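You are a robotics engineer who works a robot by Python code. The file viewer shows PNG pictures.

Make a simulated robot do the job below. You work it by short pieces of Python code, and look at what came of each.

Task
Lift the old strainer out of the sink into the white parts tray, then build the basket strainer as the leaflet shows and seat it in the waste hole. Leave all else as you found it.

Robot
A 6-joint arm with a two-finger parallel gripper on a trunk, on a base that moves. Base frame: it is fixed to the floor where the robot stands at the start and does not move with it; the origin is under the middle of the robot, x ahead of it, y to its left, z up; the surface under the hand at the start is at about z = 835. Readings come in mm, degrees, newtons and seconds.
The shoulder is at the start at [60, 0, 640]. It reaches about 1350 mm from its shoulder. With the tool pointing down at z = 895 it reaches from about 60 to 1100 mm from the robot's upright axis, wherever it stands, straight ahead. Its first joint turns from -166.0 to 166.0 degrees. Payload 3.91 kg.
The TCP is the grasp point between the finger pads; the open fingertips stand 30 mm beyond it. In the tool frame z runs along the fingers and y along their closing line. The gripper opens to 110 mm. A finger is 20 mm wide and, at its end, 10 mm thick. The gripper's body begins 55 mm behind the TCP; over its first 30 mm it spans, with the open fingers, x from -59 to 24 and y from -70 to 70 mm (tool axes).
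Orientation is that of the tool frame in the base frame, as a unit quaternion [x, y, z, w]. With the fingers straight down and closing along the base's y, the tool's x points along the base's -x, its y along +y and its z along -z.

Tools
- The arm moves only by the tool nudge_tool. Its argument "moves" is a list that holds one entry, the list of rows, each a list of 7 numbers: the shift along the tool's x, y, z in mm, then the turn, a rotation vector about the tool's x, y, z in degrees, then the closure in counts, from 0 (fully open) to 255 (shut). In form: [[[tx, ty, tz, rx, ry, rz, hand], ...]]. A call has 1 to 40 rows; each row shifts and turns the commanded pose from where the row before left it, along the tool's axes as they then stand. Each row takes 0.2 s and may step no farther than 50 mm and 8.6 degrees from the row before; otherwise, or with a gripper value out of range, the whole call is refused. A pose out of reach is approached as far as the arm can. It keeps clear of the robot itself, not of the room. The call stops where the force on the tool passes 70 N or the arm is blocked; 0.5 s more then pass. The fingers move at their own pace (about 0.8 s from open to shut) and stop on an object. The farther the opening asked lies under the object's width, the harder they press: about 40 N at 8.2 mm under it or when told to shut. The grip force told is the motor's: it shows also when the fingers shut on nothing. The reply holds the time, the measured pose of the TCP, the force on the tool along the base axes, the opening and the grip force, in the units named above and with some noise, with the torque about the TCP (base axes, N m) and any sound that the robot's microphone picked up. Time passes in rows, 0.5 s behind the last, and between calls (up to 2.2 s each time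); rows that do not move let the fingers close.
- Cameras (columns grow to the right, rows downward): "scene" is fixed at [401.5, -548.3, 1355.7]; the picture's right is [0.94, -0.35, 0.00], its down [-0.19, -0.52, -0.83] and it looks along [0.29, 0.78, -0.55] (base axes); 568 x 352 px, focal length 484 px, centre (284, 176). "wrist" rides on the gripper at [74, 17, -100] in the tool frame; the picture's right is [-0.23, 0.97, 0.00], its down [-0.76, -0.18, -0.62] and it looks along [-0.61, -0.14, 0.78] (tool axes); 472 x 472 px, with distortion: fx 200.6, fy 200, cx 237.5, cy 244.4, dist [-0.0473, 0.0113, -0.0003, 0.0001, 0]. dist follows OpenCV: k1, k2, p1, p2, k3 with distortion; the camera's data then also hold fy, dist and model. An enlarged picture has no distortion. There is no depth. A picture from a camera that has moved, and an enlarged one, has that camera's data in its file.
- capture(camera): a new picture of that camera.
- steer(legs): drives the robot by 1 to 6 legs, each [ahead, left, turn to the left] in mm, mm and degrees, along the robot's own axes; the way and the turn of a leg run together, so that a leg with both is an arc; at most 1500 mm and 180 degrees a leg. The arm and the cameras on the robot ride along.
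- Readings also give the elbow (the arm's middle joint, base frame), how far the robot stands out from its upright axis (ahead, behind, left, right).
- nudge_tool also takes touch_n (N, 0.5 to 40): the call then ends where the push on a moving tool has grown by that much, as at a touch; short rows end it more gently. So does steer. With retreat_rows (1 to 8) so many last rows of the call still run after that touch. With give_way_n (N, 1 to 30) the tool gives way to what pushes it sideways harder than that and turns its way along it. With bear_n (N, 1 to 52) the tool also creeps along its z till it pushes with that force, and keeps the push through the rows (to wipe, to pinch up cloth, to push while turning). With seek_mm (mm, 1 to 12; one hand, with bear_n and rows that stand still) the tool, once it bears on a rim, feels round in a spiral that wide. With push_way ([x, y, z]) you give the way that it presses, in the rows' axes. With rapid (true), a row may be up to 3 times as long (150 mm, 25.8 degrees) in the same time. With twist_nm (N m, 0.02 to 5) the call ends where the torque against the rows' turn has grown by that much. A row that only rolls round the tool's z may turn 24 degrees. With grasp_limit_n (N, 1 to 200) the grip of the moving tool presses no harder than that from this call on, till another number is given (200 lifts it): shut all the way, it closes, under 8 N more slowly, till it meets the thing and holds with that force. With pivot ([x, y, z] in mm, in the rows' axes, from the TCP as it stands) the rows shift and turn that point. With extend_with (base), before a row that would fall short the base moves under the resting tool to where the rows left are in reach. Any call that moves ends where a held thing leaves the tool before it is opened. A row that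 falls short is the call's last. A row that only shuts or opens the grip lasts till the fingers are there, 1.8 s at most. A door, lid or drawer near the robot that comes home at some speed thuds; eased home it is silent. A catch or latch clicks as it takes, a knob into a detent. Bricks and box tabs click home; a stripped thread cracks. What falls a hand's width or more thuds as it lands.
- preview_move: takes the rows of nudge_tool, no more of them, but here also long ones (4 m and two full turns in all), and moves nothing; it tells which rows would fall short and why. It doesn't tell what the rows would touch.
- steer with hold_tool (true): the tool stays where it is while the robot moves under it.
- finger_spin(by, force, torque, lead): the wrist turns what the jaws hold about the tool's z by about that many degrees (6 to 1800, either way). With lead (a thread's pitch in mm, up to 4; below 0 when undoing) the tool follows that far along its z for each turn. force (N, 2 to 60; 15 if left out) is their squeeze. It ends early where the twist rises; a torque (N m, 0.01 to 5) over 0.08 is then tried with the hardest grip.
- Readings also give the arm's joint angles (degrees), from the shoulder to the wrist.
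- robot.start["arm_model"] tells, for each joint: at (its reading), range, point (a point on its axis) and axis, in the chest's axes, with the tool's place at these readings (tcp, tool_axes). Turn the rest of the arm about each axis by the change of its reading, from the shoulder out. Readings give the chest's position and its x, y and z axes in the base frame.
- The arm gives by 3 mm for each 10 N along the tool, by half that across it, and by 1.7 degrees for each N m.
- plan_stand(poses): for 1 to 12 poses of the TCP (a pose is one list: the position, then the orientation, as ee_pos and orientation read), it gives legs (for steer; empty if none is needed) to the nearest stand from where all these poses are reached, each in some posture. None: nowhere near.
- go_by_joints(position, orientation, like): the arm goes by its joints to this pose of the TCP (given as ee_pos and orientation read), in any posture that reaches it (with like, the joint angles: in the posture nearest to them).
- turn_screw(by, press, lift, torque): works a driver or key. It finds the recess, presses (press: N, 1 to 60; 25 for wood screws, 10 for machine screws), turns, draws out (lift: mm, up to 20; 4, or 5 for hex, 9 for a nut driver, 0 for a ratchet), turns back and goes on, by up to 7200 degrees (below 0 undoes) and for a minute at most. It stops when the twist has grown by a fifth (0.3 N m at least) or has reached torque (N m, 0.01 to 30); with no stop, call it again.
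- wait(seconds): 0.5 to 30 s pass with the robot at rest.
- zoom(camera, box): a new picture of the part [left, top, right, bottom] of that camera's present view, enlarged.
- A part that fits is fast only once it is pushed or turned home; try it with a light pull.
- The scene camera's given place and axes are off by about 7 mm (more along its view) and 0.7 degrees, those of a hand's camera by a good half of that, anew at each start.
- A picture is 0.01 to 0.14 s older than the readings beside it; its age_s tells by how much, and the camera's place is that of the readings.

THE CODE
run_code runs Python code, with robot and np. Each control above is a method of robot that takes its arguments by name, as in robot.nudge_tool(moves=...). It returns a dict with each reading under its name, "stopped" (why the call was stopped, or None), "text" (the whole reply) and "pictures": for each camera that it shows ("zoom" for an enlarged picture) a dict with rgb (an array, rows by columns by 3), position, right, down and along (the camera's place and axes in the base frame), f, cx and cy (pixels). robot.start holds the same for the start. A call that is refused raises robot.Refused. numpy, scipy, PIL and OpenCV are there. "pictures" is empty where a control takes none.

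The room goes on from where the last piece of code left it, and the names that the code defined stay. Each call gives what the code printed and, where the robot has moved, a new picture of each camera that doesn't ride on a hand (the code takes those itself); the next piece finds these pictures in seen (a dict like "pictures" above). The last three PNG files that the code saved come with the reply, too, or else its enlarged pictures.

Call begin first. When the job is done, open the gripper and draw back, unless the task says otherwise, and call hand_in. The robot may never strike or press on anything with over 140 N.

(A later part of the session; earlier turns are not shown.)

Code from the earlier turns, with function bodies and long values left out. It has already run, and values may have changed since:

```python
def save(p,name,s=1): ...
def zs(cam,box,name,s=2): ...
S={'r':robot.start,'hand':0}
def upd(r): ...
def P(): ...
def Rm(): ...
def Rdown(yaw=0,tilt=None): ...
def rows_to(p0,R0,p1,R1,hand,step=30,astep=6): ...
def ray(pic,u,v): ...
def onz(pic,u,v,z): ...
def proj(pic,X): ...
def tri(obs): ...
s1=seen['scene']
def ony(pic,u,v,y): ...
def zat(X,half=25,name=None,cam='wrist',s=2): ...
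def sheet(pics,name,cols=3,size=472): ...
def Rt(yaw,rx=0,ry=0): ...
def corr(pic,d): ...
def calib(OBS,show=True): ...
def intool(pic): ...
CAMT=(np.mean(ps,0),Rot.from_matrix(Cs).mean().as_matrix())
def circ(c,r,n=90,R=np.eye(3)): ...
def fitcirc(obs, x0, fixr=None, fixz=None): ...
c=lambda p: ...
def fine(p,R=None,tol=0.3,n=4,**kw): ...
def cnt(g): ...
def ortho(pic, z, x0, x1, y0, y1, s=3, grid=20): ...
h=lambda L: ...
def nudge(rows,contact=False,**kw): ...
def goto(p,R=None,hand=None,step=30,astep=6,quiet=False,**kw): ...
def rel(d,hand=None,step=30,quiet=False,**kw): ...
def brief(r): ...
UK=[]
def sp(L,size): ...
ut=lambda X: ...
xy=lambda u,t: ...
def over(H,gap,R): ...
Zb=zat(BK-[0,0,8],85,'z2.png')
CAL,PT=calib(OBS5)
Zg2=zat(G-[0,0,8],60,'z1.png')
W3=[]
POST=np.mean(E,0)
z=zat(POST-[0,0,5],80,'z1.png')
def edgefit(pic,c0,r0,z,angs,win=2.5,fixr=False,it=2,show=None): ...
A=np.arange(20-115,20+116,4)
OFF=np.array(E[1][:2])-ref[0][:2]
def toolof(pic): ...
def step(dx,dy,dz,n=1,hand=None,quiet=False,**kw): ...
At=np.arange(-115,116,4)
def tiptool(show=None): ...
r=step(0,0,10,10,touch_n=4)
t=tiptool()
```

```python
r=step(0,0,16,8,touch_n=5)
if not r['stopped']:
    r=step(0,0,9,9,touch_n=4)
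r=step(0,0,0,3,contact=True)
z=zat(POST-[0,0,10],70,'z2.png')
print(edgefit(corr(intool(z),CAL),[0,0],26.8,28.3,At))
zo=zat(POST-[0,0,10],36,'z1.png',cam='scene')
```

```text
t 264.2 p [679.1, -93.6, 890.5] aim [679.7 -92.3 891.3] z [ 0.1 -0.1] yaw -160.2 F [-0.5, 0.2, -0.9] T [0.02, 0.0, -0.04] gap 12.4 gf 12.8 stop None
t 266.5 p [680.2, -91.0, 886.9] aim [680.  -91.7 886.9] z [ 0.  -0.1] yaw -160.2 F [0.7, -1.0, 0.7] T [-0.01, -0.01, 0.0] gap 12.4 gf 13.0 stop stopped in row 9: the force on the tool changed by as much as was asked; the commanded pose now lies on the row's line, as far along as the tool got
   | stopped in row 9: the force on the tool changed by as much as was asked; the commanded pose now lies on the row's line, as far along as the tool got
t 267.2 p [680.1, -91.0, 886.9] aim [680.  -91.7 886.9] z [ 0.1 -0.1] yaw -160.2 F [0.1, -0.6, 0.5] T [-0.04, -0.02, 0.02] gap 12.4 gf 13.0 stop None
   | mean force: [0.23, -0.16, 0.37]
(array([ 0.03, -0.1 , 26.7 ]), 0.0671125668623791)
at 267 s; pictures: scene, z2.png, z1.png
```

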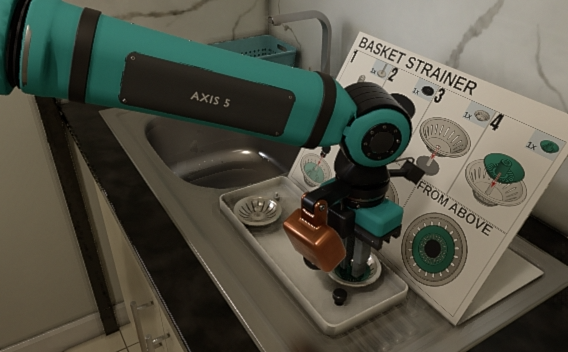

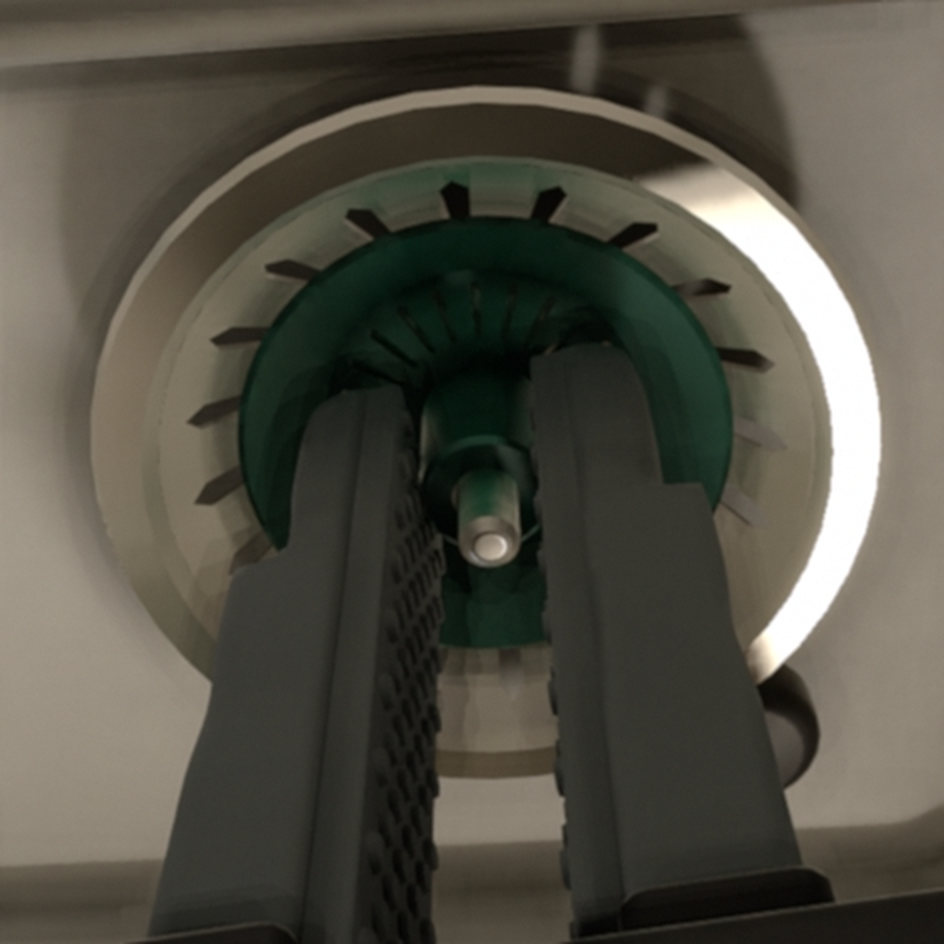

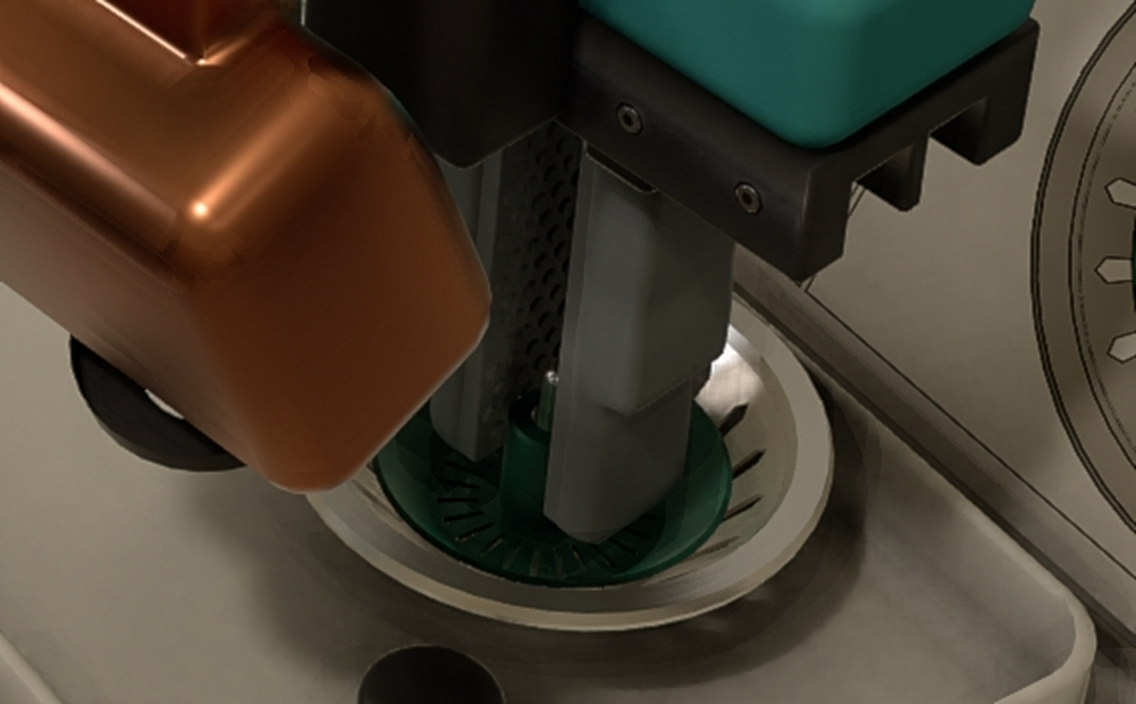

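```python
r=step(0,0,0,3,hand=cnt(19),contact=True)
r=step(0,0,-36,6)
Wg=zat(POST-[0,0,10],70,'z3.png')
K=np.array([641.9,-130.9,859.5]); R=Rdown(-134)
goto([*(K-R[:,0]*1.0)[:2],922],R,hand=cnt(28),step=15)
goto([*(K-R[:,0]*1.0)[:2],903],R,step=5,touch_n=6)
step(0,0,0,2)
Zk=zat(K,50,'z1.png'); print(proj(c(Zk),[K])*2)
zo=zat(K,30,'z2.png',cam='scene')
```

```text
t 268.2 p [680.1, -91.0, 886.7] aim [680.  -91.7 886.9] z [ 0.  -0.1] yaw -160.2 F [-0.2, 0.4, 0.0] T [0.03, -0.01, 0.01] gap 19.4 gf 0.0 stop None
   | mean force: [-0.18, -0.12, 0.35]
t 269.9 p [678.7, -92.6, 923.4] aim [679.5 -91.9 923.1] z [ 0.  -0.1] yaw -160.2 F [0.8, 0.1, 0.2] T [0.0, 0.02, 0.01] gap 19.4 gf 0.0 stop None
t 271.5 p [641.7, -132.6, 921.6] aim [ 641.3 -131.9  921.9] z [-0.1  0.5] yaw -133.9 F [0.3, 0.2, 0.4] T [-0.01, 0.0, -0.02] gap 28.6 gf 0.1 stop None
t 272.8 p [641.6, -132.9, 901.7] aim [ 641.3 -131.9  902.7] z [-0.1  0.3] yaw -133.9 F [0.4, -0.3, 0.2] T [0.05, -0.04, 0.0] gap 28.6 gf 0.0 stop None
t 273.3 p [641.6, -132.9, 901.9] aim [ 641.3 -132.1  902.6] z [-0.1  0.3] yaw -133.9 F [0.8, 0.4, -0.2] T [0.01, -0.01, 0.0] gap 28.6 gf 0.1 stop None
   | mean force: [-0.37, -0.02, -0.05]
[[486.5  495.45]]
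at 273 s; pictures: scene, z3.png, z1.png, z2.png
```

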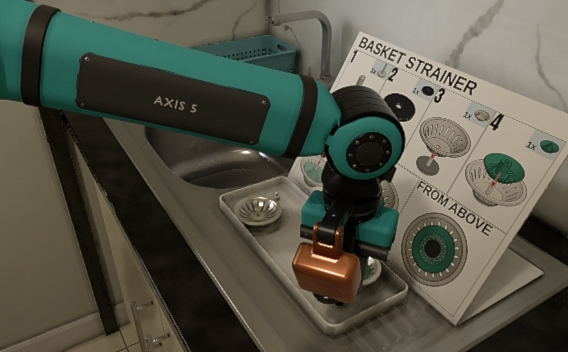

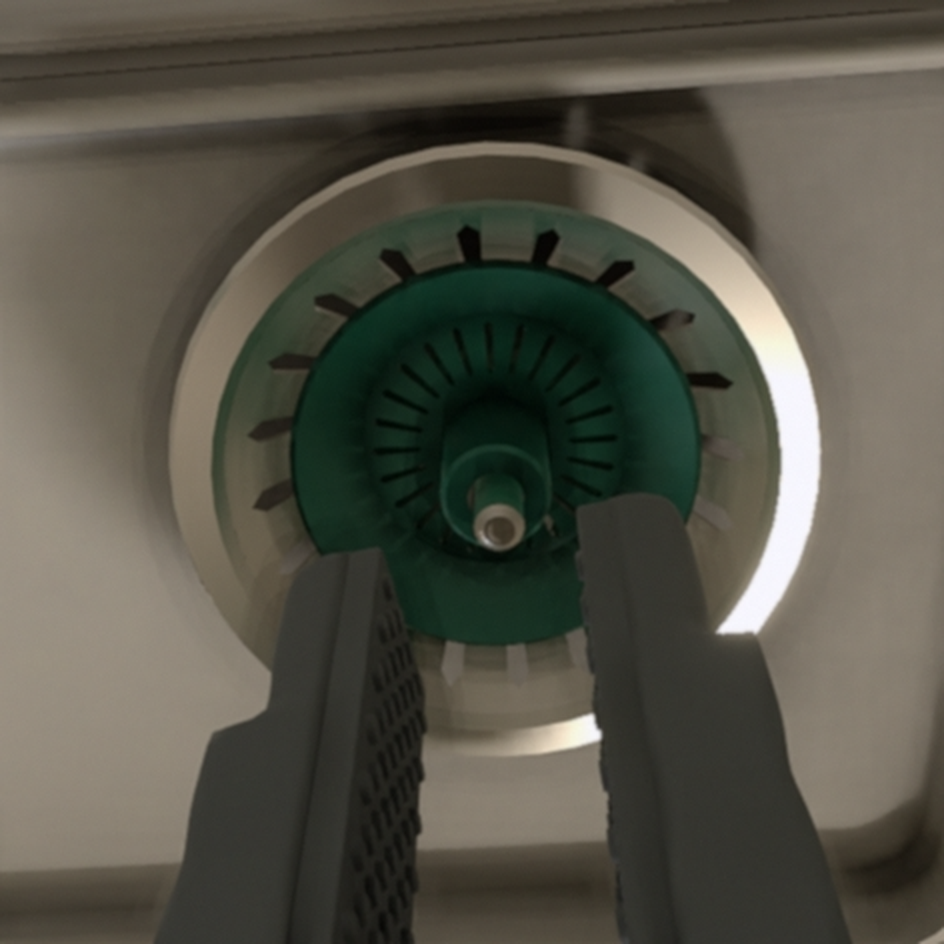

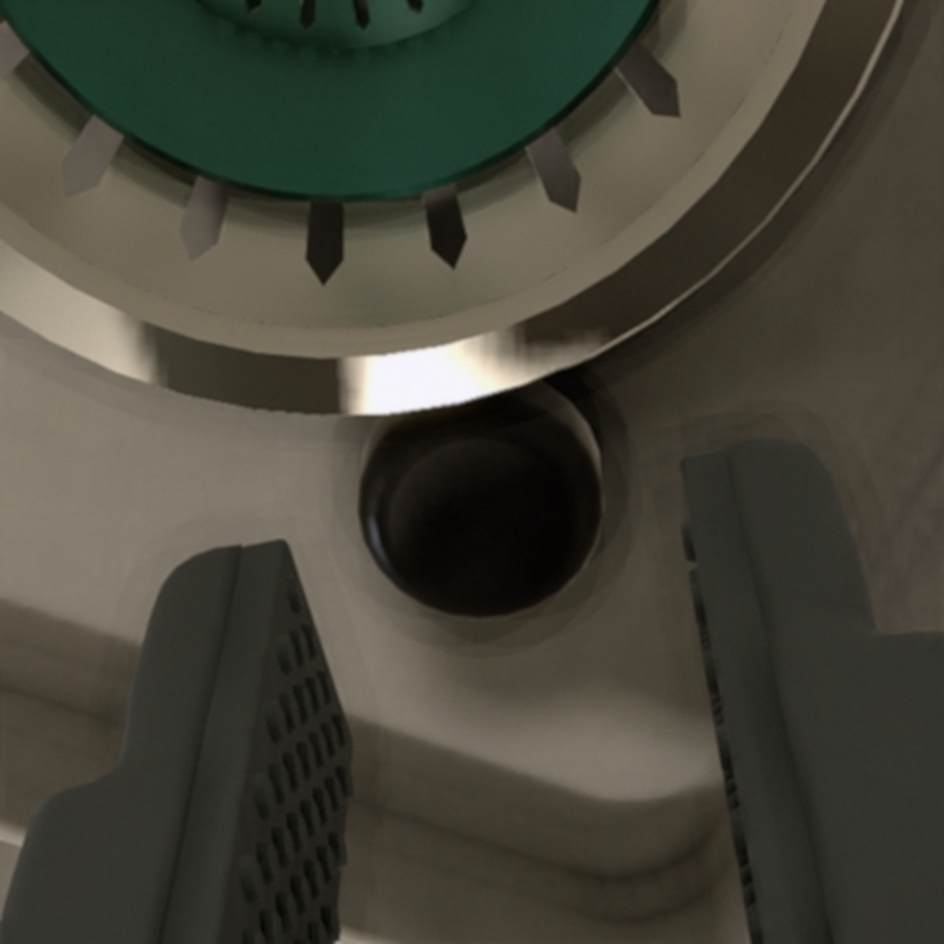

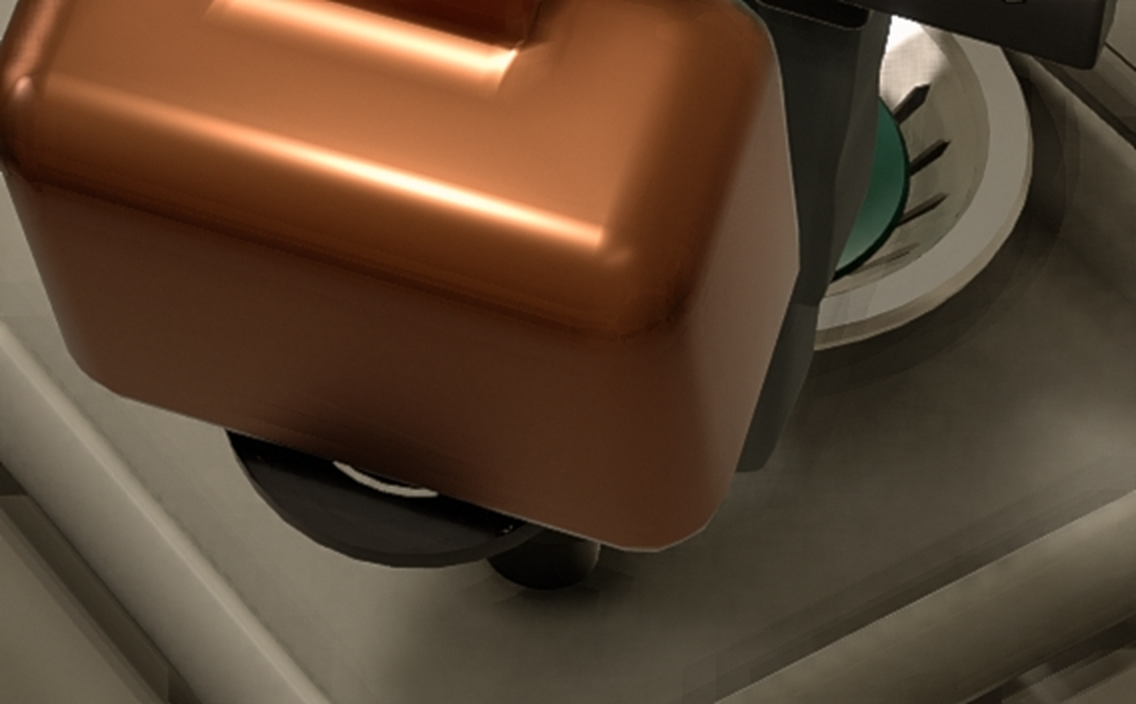

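```python
q=corr(intool(Zk),CAL)
kp=h([(359,500),(603,490),(482,617),(395,583),(572,578)])
for zk in (856,858,860): print(zk,fitcirc([(q,kp)],[0,0,44,10],fixz=902.6-zk))
print(fitcirc([(c(Zk),kp),(c(UK[0]),sp([(218,325),(330,429),(255,392)],600)),(c(UK[1]),sp([(842,348),(1024,342),(935,439)],600)),(c(UK[2]),sp([(325,1037),(262,1005)],600)),(c(UK[3]),sp([(844,930),(930,1011),(1000,968)],600))],[640,-133,858,10]))
print('basket',fitcirc([(q,h([(0,312),(160,390),(340,415),(560,372),(750,243),(895,30)]))],[53,0,38,41],fixz=902.6-865,fixr=41.2))
print('stem',fitcirc([(c(UK[0]),sp([(345,248),(385,262),(410,300)],600)),(c(UK[2]),sp([(260,892),(310,862),(348,878)],600)),(c(UK[3]),sp([(905,847),(940,834),(985,860)],600))],[642,-131,839,6.5],fixz=838.7))
```

```text
856 (array([ -0.13,  -2.33, -91.3 ,  10.47]), array([-0.  ,  0.05,  0.13, -0.05, -0.12]))
858 (array([ 0.91, -2.08, 43.99, 10.33]), array([-0.  ,  0.05,  0.12, -0.05, -0.12]))
860 (array([ 1.95, -1.83, 43.84, 10.18]), array([-0.  ,  0.05,  0.12, -0.05, -0.12]))
(array([ 641.26, -130.78,  859.19,   10.26]), array([-0.05, -0.08,  1.21,  0.74,  0.59, -0.7 , -0.48, -1.33,  0.25, -0.6 , -0.26,  0.37,  0.65, -1.3 ,  0.16,  0.83]))
basket (array([55.08, -0.75, 38.  , 41.  ]), array([-0.  ,  0.13, -0.13,  0.01, -0.01,  0.05]))
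stem (array([ 641.43, -130.46,  841.09,    5.71]), array([ 0.73,  0.24, -0.02,  0.08, -0.81,  0.78, -0.13, -1.06,  0.18]))
at 273 s; pictures: none, as the robot has not moved
```

```python
step(0.8,-2.0,0,quiet=True)
r=step(0,0,23.5,10,touch_n=5)
z=zat(K,50,'z3.png')
if not r['stopped']:
    r=nudge([[0,0,0,0,0,0,255]]*2,grasp_limit_n=40,contact=True); brief(r)
    r=step(0,0,0,3,contact=True)
    Pg=S['cp'].copy()
    Zk2=zat(K,45,'z1.png')
```

```text
t 276.5 p [640.6, -130.6, 879.4] aim [ 640.4 -130.3  879.3] z [-0.1  0.3] yaw -133.9 F [-0.4, 0.3, 0.7] T [0.02, 0.03, -0.02] gap 28.6 gf 0.0 stop None
t 277.3 p [639.7, -131.0, 878.8] aim [ 640.4 -130.3  879.3] z [0.  0.3] yaw -133.7 F [-1.0, -0.1, 0.5] T [0.01, 0.0, 0.01] gap 19.2 gf 40.1 stop None
   | mean force: [0.07, 0.0, 0.44]
t 278.0 p [639.7, -131.1, 878.9] aim [ 640.4 -130.3  879.3] z [0.  0.3] yaw -133.7 F [-0.5, 1.3, 1.0] T [0.03, -0.05, 0.01] gap 19.2 gf 39.8 stop None
   | mean force: [-0.1, -0.38, 0.15]
at 278 s; pictures: scene, z3.png, z1.png
```

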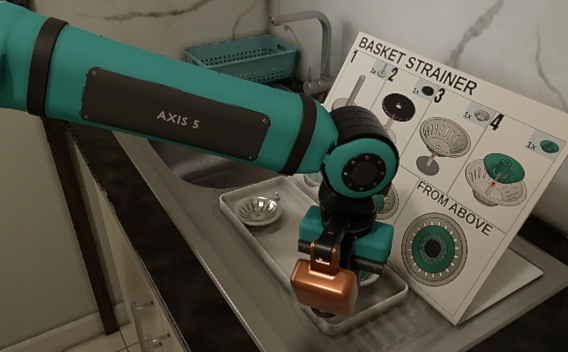

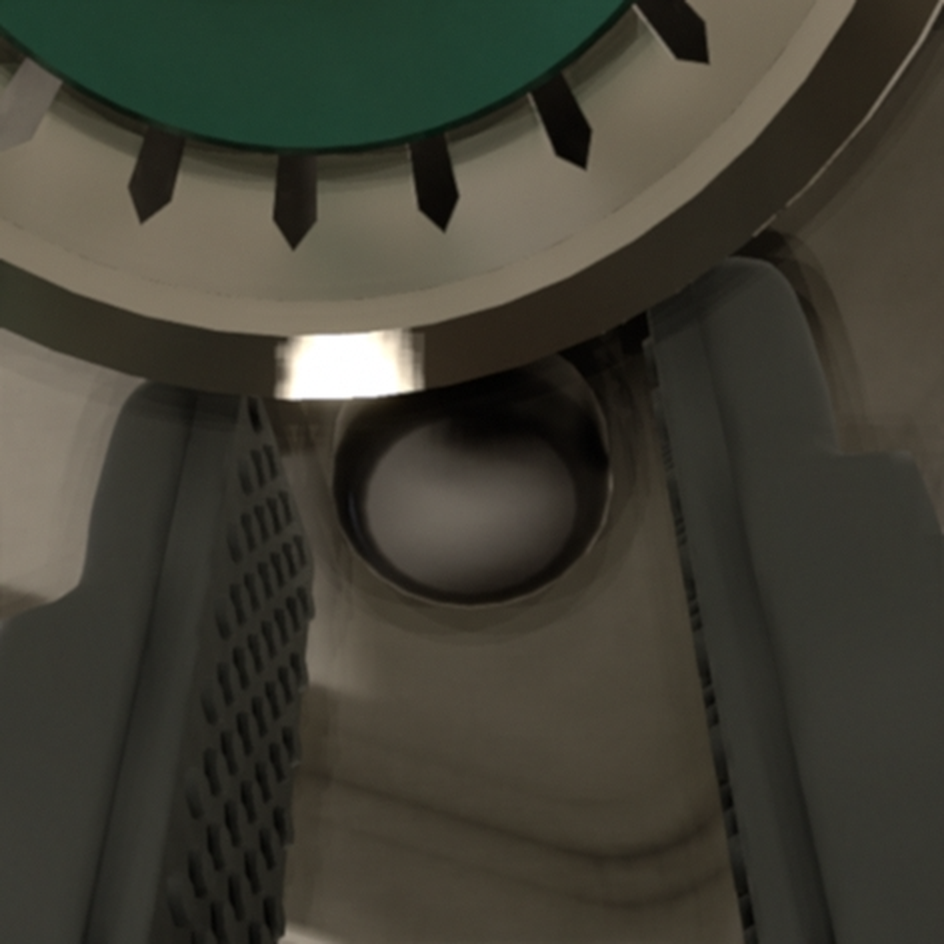

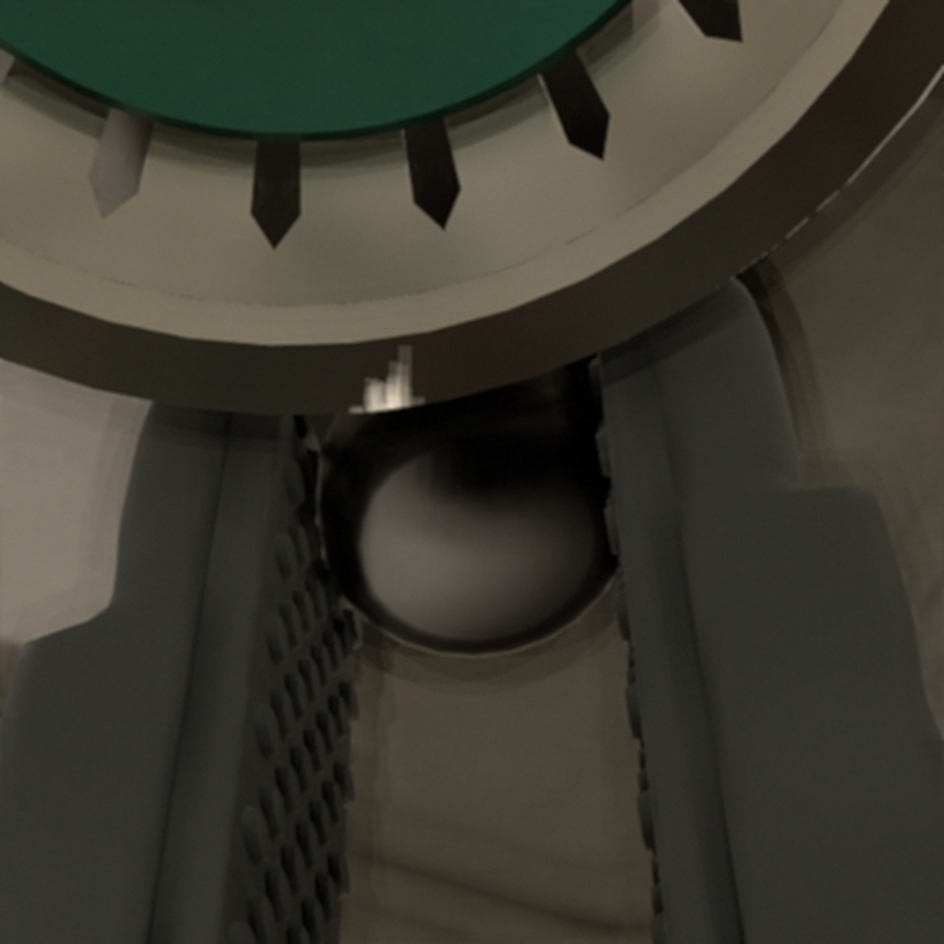

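```python
step(-1,0,-40,8)
Zkh=zat(P()+[0,0,-25],39,'z3.png')
goto([600,-130,980],Rdown(-100),step=20)
pS=np.array([570,-110,1020.])
v=np.array(s1['position'])-pS; az=np.degrees(np.arctan2(-v[1],-v[0])); el=np.degrees(np.arctan2(v[2],np.hypot(*v[:2]))); print(az,el)
goto(pS,Rdown(az-90),step=20)
Rv=Rt(az-90,el+8,0); print(Rv[:,2],Rv[:,1])
print(robot.preview_move(moves=[rows_to(S['cp'],S['cR'],pS,Rv,255)])['text'])
goto(pS,Rv,astep=5)
Zks=zat(P()+Rm()[:,2]*28,30,'z1.png',cam='scene')
```

```text
t 280.1 p [638.8, -131.3, 918.9] aim [ 639.6 -131.2  919.2] z [0.  0.3] yaw -133.7 F [0.1, 0.8, 0.8] T [-0.01, 0.03, 0.02] gap 19.2 gf 40.3 stop None
t 281.8 p [600.2, -131.0, 978.9] aim [ 600.  -130.2  979.8] z [-0.1 -0.1] yaw -100.1 F [-0.4, 0.0, 0.1] T [0.0, -0.01, -0.02] gap 19.2 gf 39.3 stop None
68.97124926126807 35.56113838686209
t 285.1 p [571.0, -109.6, 1020.6] aim [ 570.2 -109.9 1020.1] z [-0.2 -0.3] yaw -21.1 F [-0.2, -0.5, 0.1] T [0.04, -0.02, 0.0] gap 19.2 gf 40.1 stop None
[-0.25 -0.64 -0.72] [ 0.26  0.68 -0.69]
every row is in reach
t 287.4 p [570.8, -109.6, 1020.9] aim [ 570.2 -109.9 1020.2] z [-14.  -37.1] yaw -21.6 F [-0.2, -0.6, -0.3] T [0.01, 0.03, 0.01] gap 19.2 gf 39.9 stop None
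at 287 s; pictures: scene, z3.png, z1.png
```

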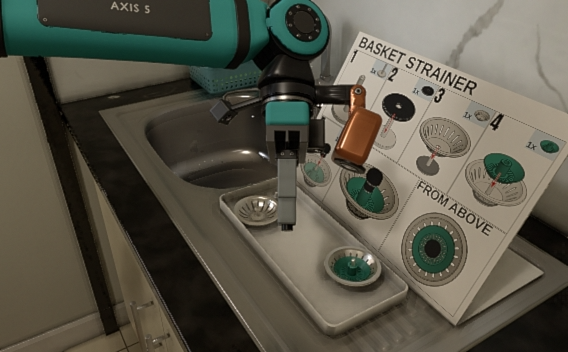

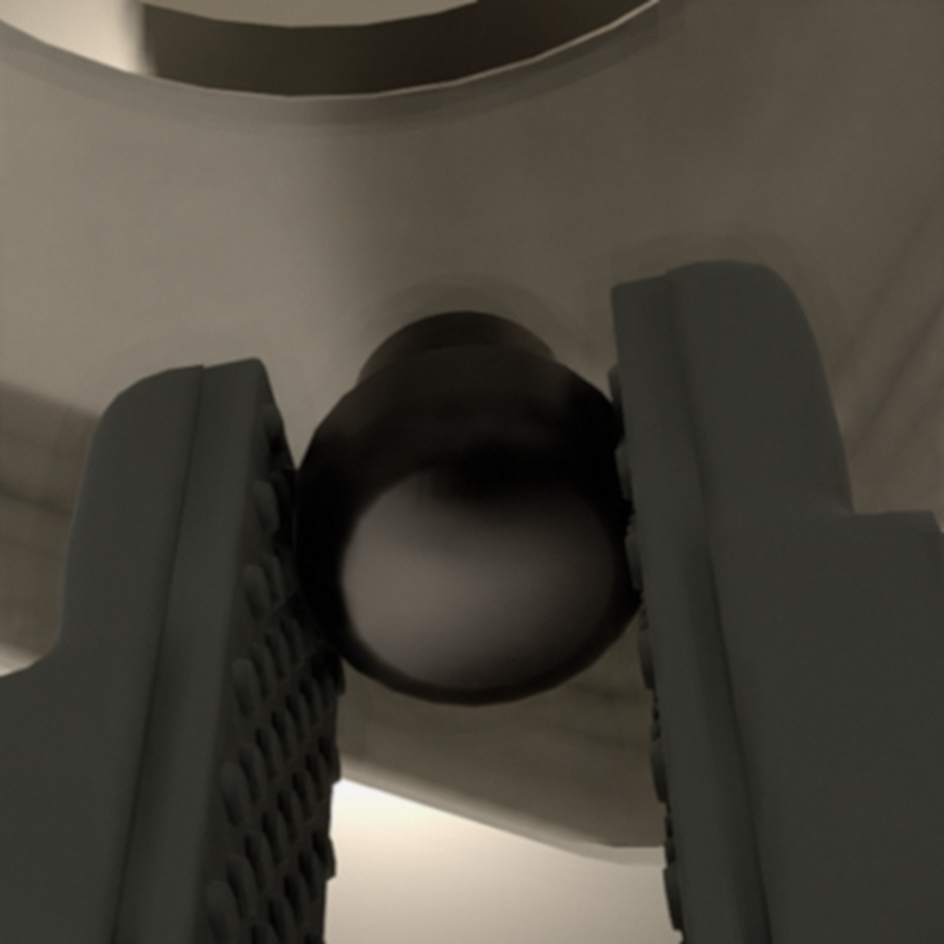

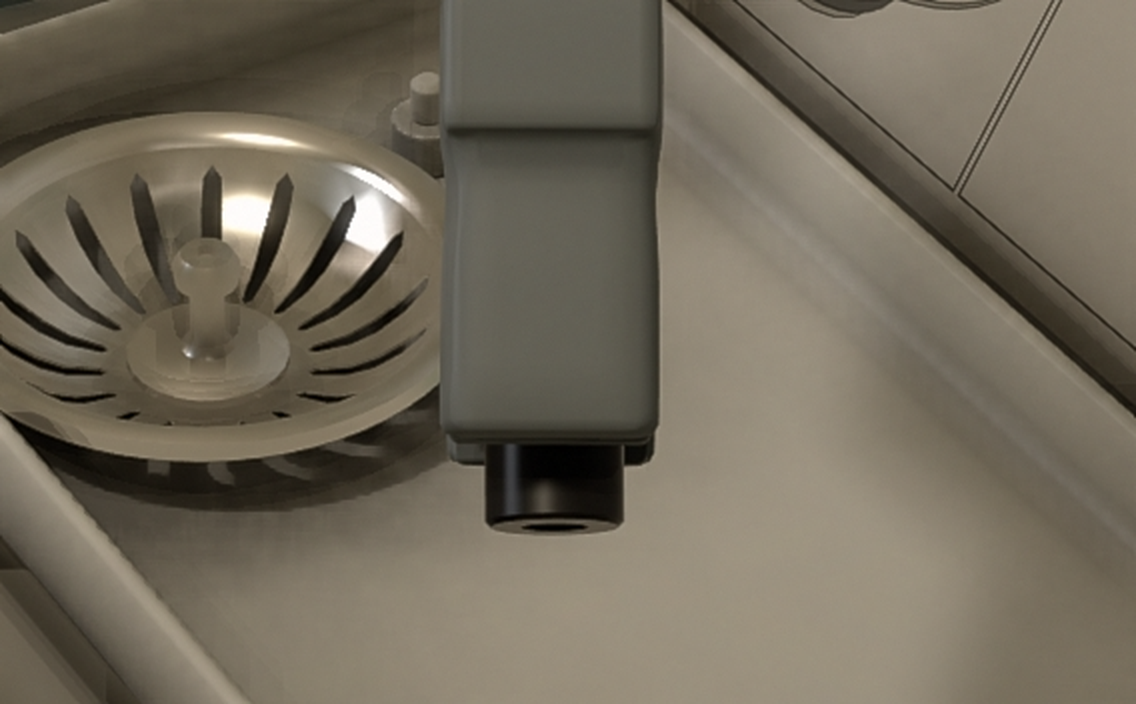

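```python
q=corr(intool(Zkh),CAL)
for zt in (37,38.5,40): print(zt,fitcirc([(q,h([(360,380),(400,330),(465,312),(520,328),(555,360)]))],[0,0,38,7],fixz=zt,fixr=7.0))
goto(pS,Rdown(-21),astep=5)
goto([620,-110,975],Rdown(-80),step=20)
POST=np.array([679.6,-92.3,875.3]); H=np.array([-0.45,0,38.0]); R=Rdown(-80)
goto(over(H,35,R),R,step=15)
goto(over(H,21,R),R,step=5)
step(0,0,0,2)
za=zat(POST,39); za2=zat(POST-[0,0,5],80); ha=S['cp'][2]
nudge([[0,0,0,0,0,10,255]]*9); step(0,0,0,2)
zb=zat(POST,39); zb2=zat(POST-[0,0,5],80)
sheet([za,zb],'z1.png',2,944)
print(edgefit(corr(intool(za2),CAL),[0,0],41.1,ha-864.5,At),edgefit(corr(intool(zb2),CAL),[0,0],41.1,ha-864.5,At))
```

```text
37 (array([-0.78, -0.73, 38.  ,  7.  ]), array([-0.14,  0.04,  0.1 , -0.03, -0.11]))
38.5 (array([-1.52, -0.9 , 38.  ,  7.  ]), array([-0.11,  0.03,  0.08, -0.04, -0.08]))
40 (array([-2.27, -1.07, 38.  ,  7.  ]), array([-0.07,  0.02,  0.06, -0.04, -0.05]))
t 289.8 p [571.0, -109.7, 1020.4] aim [ 570.2 -109.9 1020.1] z [ 0.1 -0.1] yaw -20.7 F [0.0, -1.1, -1.1] T [0.01, 0.0, 0.0] gap 19.2 gf 39.9 stop None
t 292.3 p [620.3, -109.7, 974.6] aim [ 620.1 -109.9  974.9] z [-0.2  0.1] yaw -79.9 F [-0.5, -0.8, -0.6] T [-0.02, -0.03, 0.02] gap 19.2 gf 39.7 stop None
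t 293.8 p [677.7, -91.6, 948.5] aim [679.2 -91.8 948.3] z [ 0.2 -0.1] yaw -79.8 F [-0.3, -1.2, -1.0] T [0.02, 0.02, -0.01] gap 19.2 gf 39.8 stop None
t 294.7 p [678.1, -91.5, 932.9] aim [679.2 -91.8 934. ] z [ 0.2 -0.1] yaw -79.8 F [-0.5, -0.9, 0.1] T [0.02, 0.01, 0.01] gap 19.2 gf 40.4 stop None
t 295.2 p [677.9, -91.4, 932.9] aim [679.  -91.7 933.8] z [ 0.2 -0.1] yaw -79.8 F [0.6, -0.6, -0.7] T [0.0, -0.02, 0.0] gap 19.2 gf 40.0 stop None
   | mean force: [-0.29, 0.44, 0.02]
t 298.3 p [679.5, -91.5, 935.4] aim [679.1 -91.6 934.2] z [-0.2 -0.1] yaw -170.1 F [-0.8, 0.1, 0.2] T [0.01, -0.02, -0.01] gap 19.2 gf 39.8 stop None
   | mean force: [-0.01, 0.1, 0.37]
(array([-0.63, -0.77, 41.18]), 0.11723154143077963) (array([ 0.55,  1.  , 41.  ]), 0.10079448131931557)
at 298 s; pictures: scene, z1.png
```

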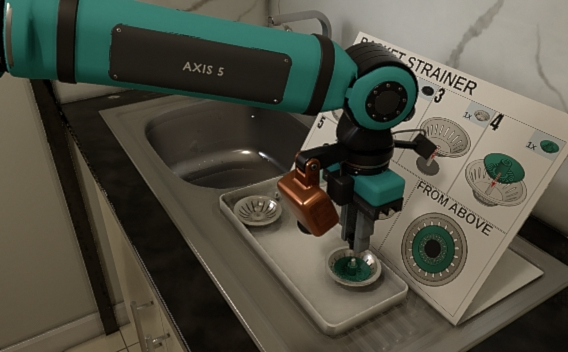

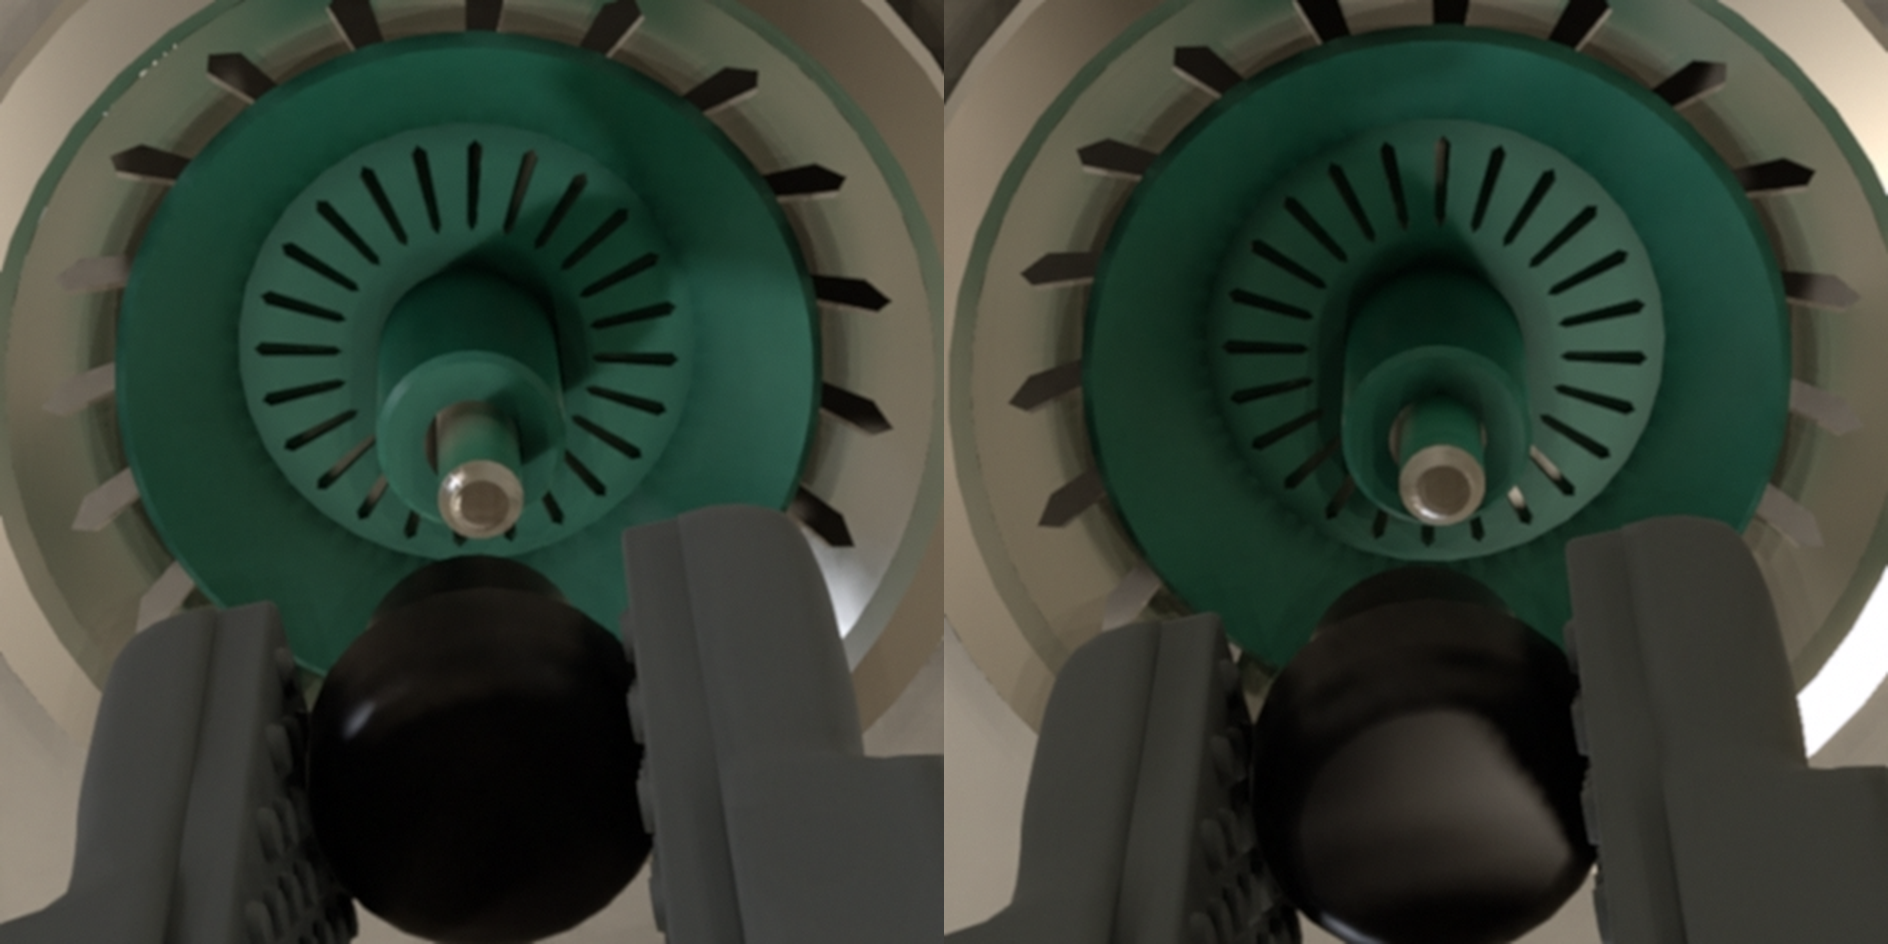

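```python
qa,qb=corr(intool(za),CAL),corr(intool(zb),CAL)
for zt in (57,58,59,60,61):
    a=onz(qa,481/2,504/2,zt)[:2]; b=onz(qb,(1442-944)/2,491/2,zt)[:2]
    bx=((b[0]-a[1])+(b[1]+a[0]))/2; by=((b[1]+a[0])-(b[0]-a[1]))/2
    print(zt,a,b,'bias',round(bx,2),round(by,2),'true now',b-[bx,by])
q=qb
print(fitcirc([(q,h([(1322-944,628),(1365-944,578),(1420-944,566),(1470-944,578),(1508-944,612)]))],[0,0,38,7],fixz=38,fixr=7.0))
print('head',fitcirc([(q,h([(1252-944,770),(1300-944,908),(1590-944,868),(1520-944,925),(1265-944,850)]))],[0,0,38,10],fixz=21))
```

```text
57 [-0.26 -0.02] [1.27 1.54] bias 1.28 -0.01 true now [-0.01  1.55]
58 [-0.75 -0.12] [0.8  1.45] bias 0.81 -0.11 true now [-0.01  1.56]
59 [-1.24 -0.22] [0.32 1.36] bias 0.33 -0.21 true now [-0.01  1.57]
60 [-1.72 -0.32] [-0.16  1.27] bias -0.15 -0.31 true now [-0.01  1.58]
61 [-2.21 -0.42] [-0.63  1.17] bias -0.62 -0.41 true now [-0.01  1.59]
(array([-1.21, -0.77, 38.  ,  7.  ]), array([-0.25,  0.13,  0.09,  0.01, -0.2 ]))
head (array([-0.75, -0.14, 38.  , 10.49]), array([ 0.05,  0.27,  0.1 , -0.16, -0.25]))
at 298 s; pictures: none, as the robot has not moved
```

```python
step(0.45,1.62,0); step(0,0,0,2,quiet=True)
z=zat(POST,39,'z3.png')
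f=edgefit(corr(intool(z),CAL),[0,0],2.9,58.5,np.arange(0,360,10),win=1.5); print(f)
print(edgefit(corr(intool(zb),CAL),[0.5,1.4],2.9,58.5,np.arange(0,360,10),win=1.5))
step(0,0,17,6)
r=step(0,0,12,12,touch_n=5)
r=step(0,0,0,3,contact=True)
z=zat(POST,55,'z1.png')
zo=zat(POST,30,'z2.png',cam='scene')
```

```text
t 299.0 p [679.5, -92.7, 933.5] aim [679.8 -93.  934. ] z [-0.3 -0.1] yaw -170.1 F [-0.2, 0.5, -0.4] T [0.0, 0.0, 0.0] gap 19.2 gf 40.6 stop None
(array([ 0.28, -0.87,  3.11]), 0.04912677475314764)
(array([1.06, 1.46, 3.08]), 0.0317176385797493)
t 301.1 p [681.2, -93.4, 918.0] aim [680.  -93.1 917.1] z [-0.3 -0.1] yaw -170.1 F [-0.1, -0.3, 0.0] T [0.03, -0.02, 0.01] gap 19.2 gf 39.8 stop None
t 303.8 p [680.2, -92.7, 905.4] aim [680.  -93.  905.2] z [-0.3 -0.1] yaw -170.1 F [1.3, 0.5, 1.0] T [-0.02, 0.02, 0.01] gap 19.2 gf 39.6 stop None
t 304.5 p [680.2, -92.7, 905.3] aim [680.  -93.  905.2] z [-0.2 -0.1] yaw -170.1 F [0.0, -0.5, 0.4] T [-0.01, 0.02, 0.0] gap 19.2 gf 40.1 stop None
   | mean force: [-0.13, 0.1, 0.11]
at 305 s; pictures: scene, z3.png, z1.png, z2.png
```

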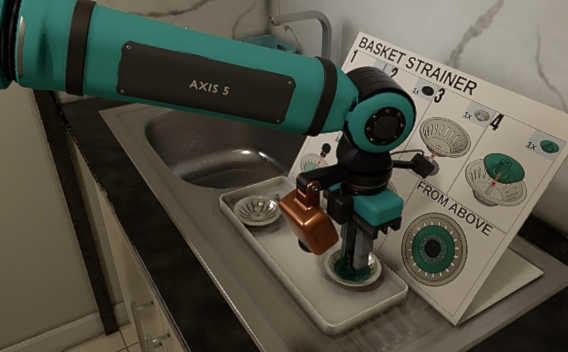

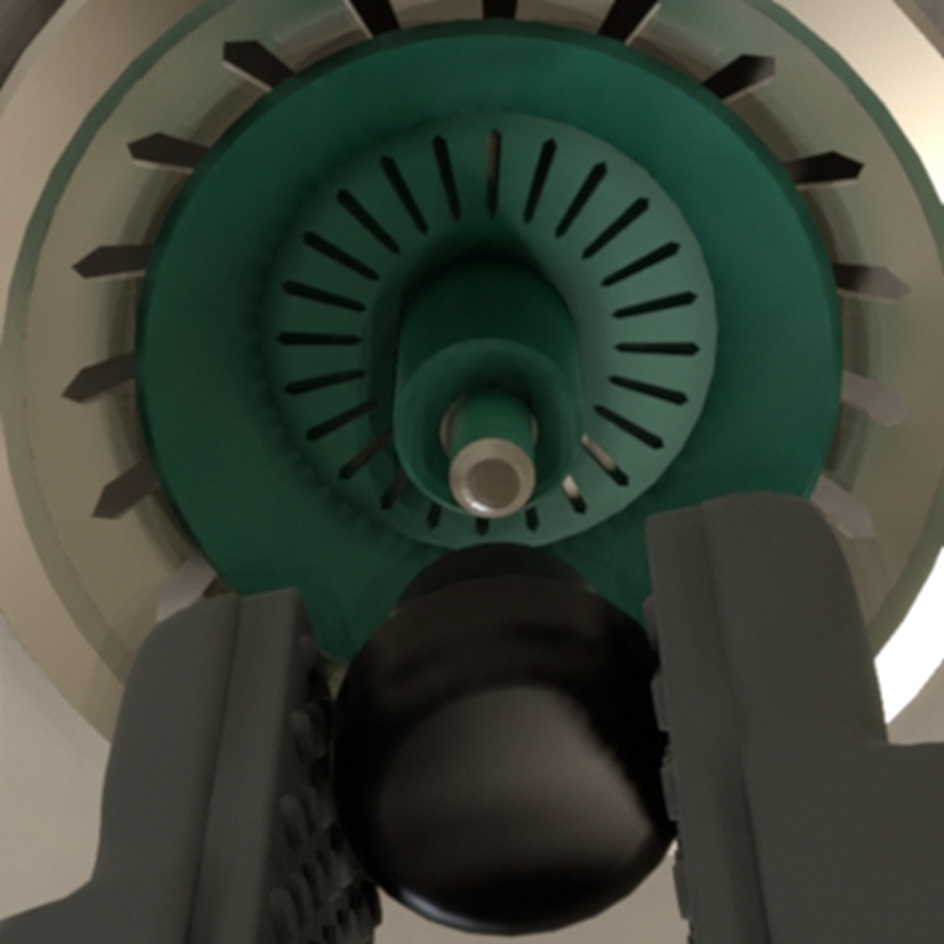

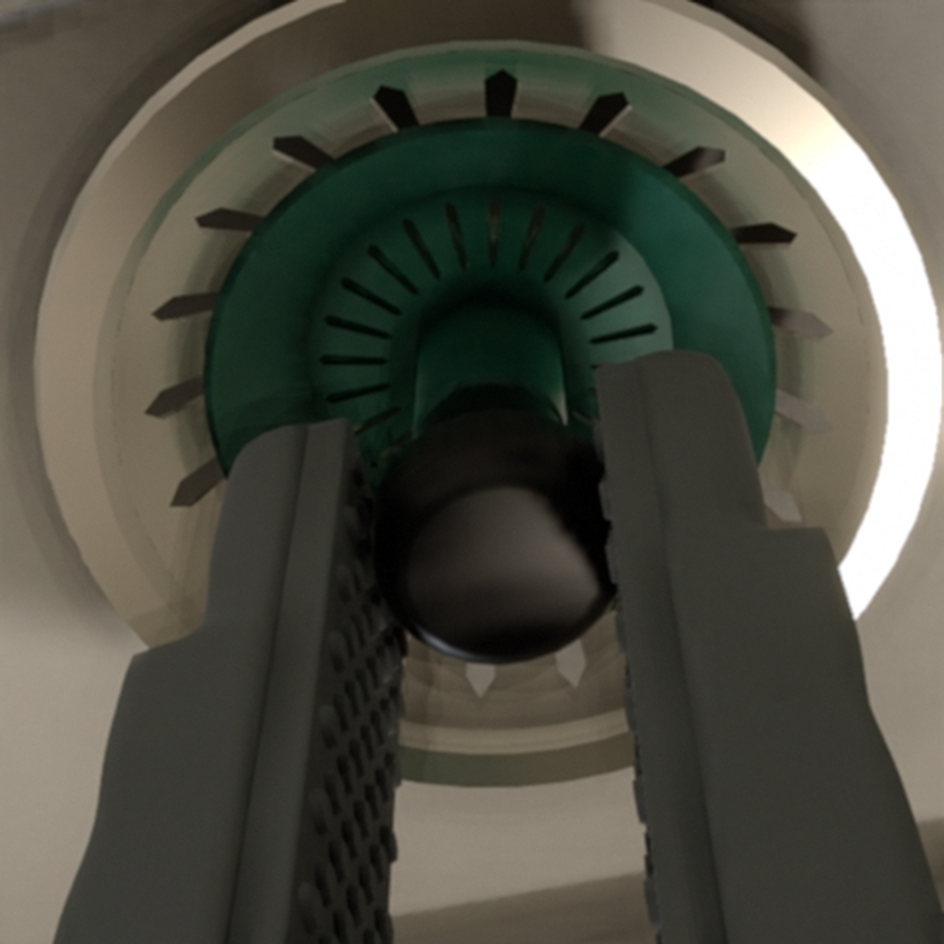

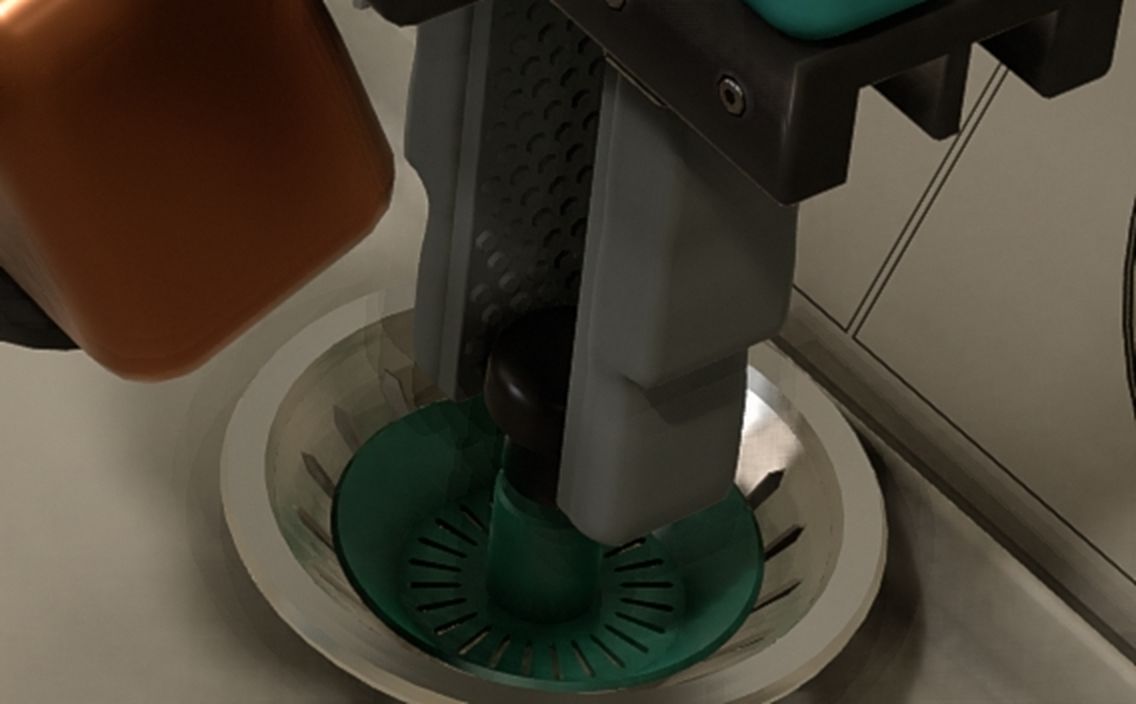

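```python
for i in range(8):
    r=step(0,0,1.2,2,contact=True,quiet=True,touch_n=20)
    r=step(0,0,0,3,contact=True,quiet=True) if not r['stopped'] and 'click' not in r['text'] else r
    brief(r)
    if r['stopped'] or 'click' in r['text'] or r['ft_force'][2]>24: break
z=zat(POST,55,'z1.png')
zo=zat(POST,30,'z2.png',cam='scene')
```

```text
t 305.9 p [680.3, -91.8, 904.2] aim [680. -93. 904.] z [-0.2 -0.1] yaw -170.1 F [0.1, 0.8, 0.3] T [0.0, -0.03, 0.03] gap 19.2 gf 40.2 stop None
   | mean force: [-0.09, 0.27, 0.06]
t 307.2 p [680.7, -93.0, 903.3] aim [680.  -93.  902.8] z [-0.2 -0.1] yaw -170.1 F [-0.3, -0.7, 2.2] T [0.0, 0.01, 0.01] gap 19.2 gf 39.4 stop None
   | mean force: [0.37, -0.29, 1.36]
t 308.5 p [680.8, -93.2, 903.6] aim [680.  -93.  901.6] z [ 0.  -0.3] yaw -170.1 F [0.2, -1.5, 4.5] T [-0.1, -0.01, -0.02] gap 19.2 gf 39.8 stop None
   | mean force: [-0.02, -1.05, 4.21]
t 309.8 p [680.7, -93.2, 903.5] aim [680.  -93.  900.4] z [ 0.  -0.2] yaw -170.1 F [-1.0, -0.3, 7.9] T [-0.08, -0.03, 0.01] gap 19.2 gf 39.9 stop None
   | mean force: [0.23, -0.19, 8.29]
t 311.1 p [680.8, -93.2, 903.5] aim [680.  -93.  899.2] z [ 0.  -0.2] yaw -170.1 F [0.1, -0.6, 11.1] T [-0.02, 0.03, 0.01] gap 19.2 gf 40.2 stop None
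   | mean force: [-0.05, 0.04, 10.55]
t 312.5 p [680.8, -93.1, 903.4] aim [680. -93. 898.] z [ 0.  -0.2] yaw -170.1 F [-0.7, -0.8, 15.1] T [-0.05, 0.01, 0.0] gap 19.2 gf 39.7 stop None
   | mean force: [-0.14, -0.21, 15.33]
t 313.9 p [680.9, -93.0, 903.4] aim [680.  -93.  896.8] z [ 0.1 -0.3] yaw -170.1 F [-0.2, -0.8, 17.6] T [-0.08, 0.0, 0.01] gap 19.2 gf 39.7 stop None
   | mean force: [0.29, -0.27, 17.72]
t 315.3 p [681.0, -93.0, 903.3] aim [680.  -93.  895.6] z [ 0.1 -0.3] yaw -170.1 F [-0.9, -0.2, 20.1] T [-0.03, 0.07, 0.02] gap 19.2 gf 39.6 stop None
   | mean force: [-0.07, -0.21, 20.45]
at 315 s; pictures: scene, z1.png, z2.png
```

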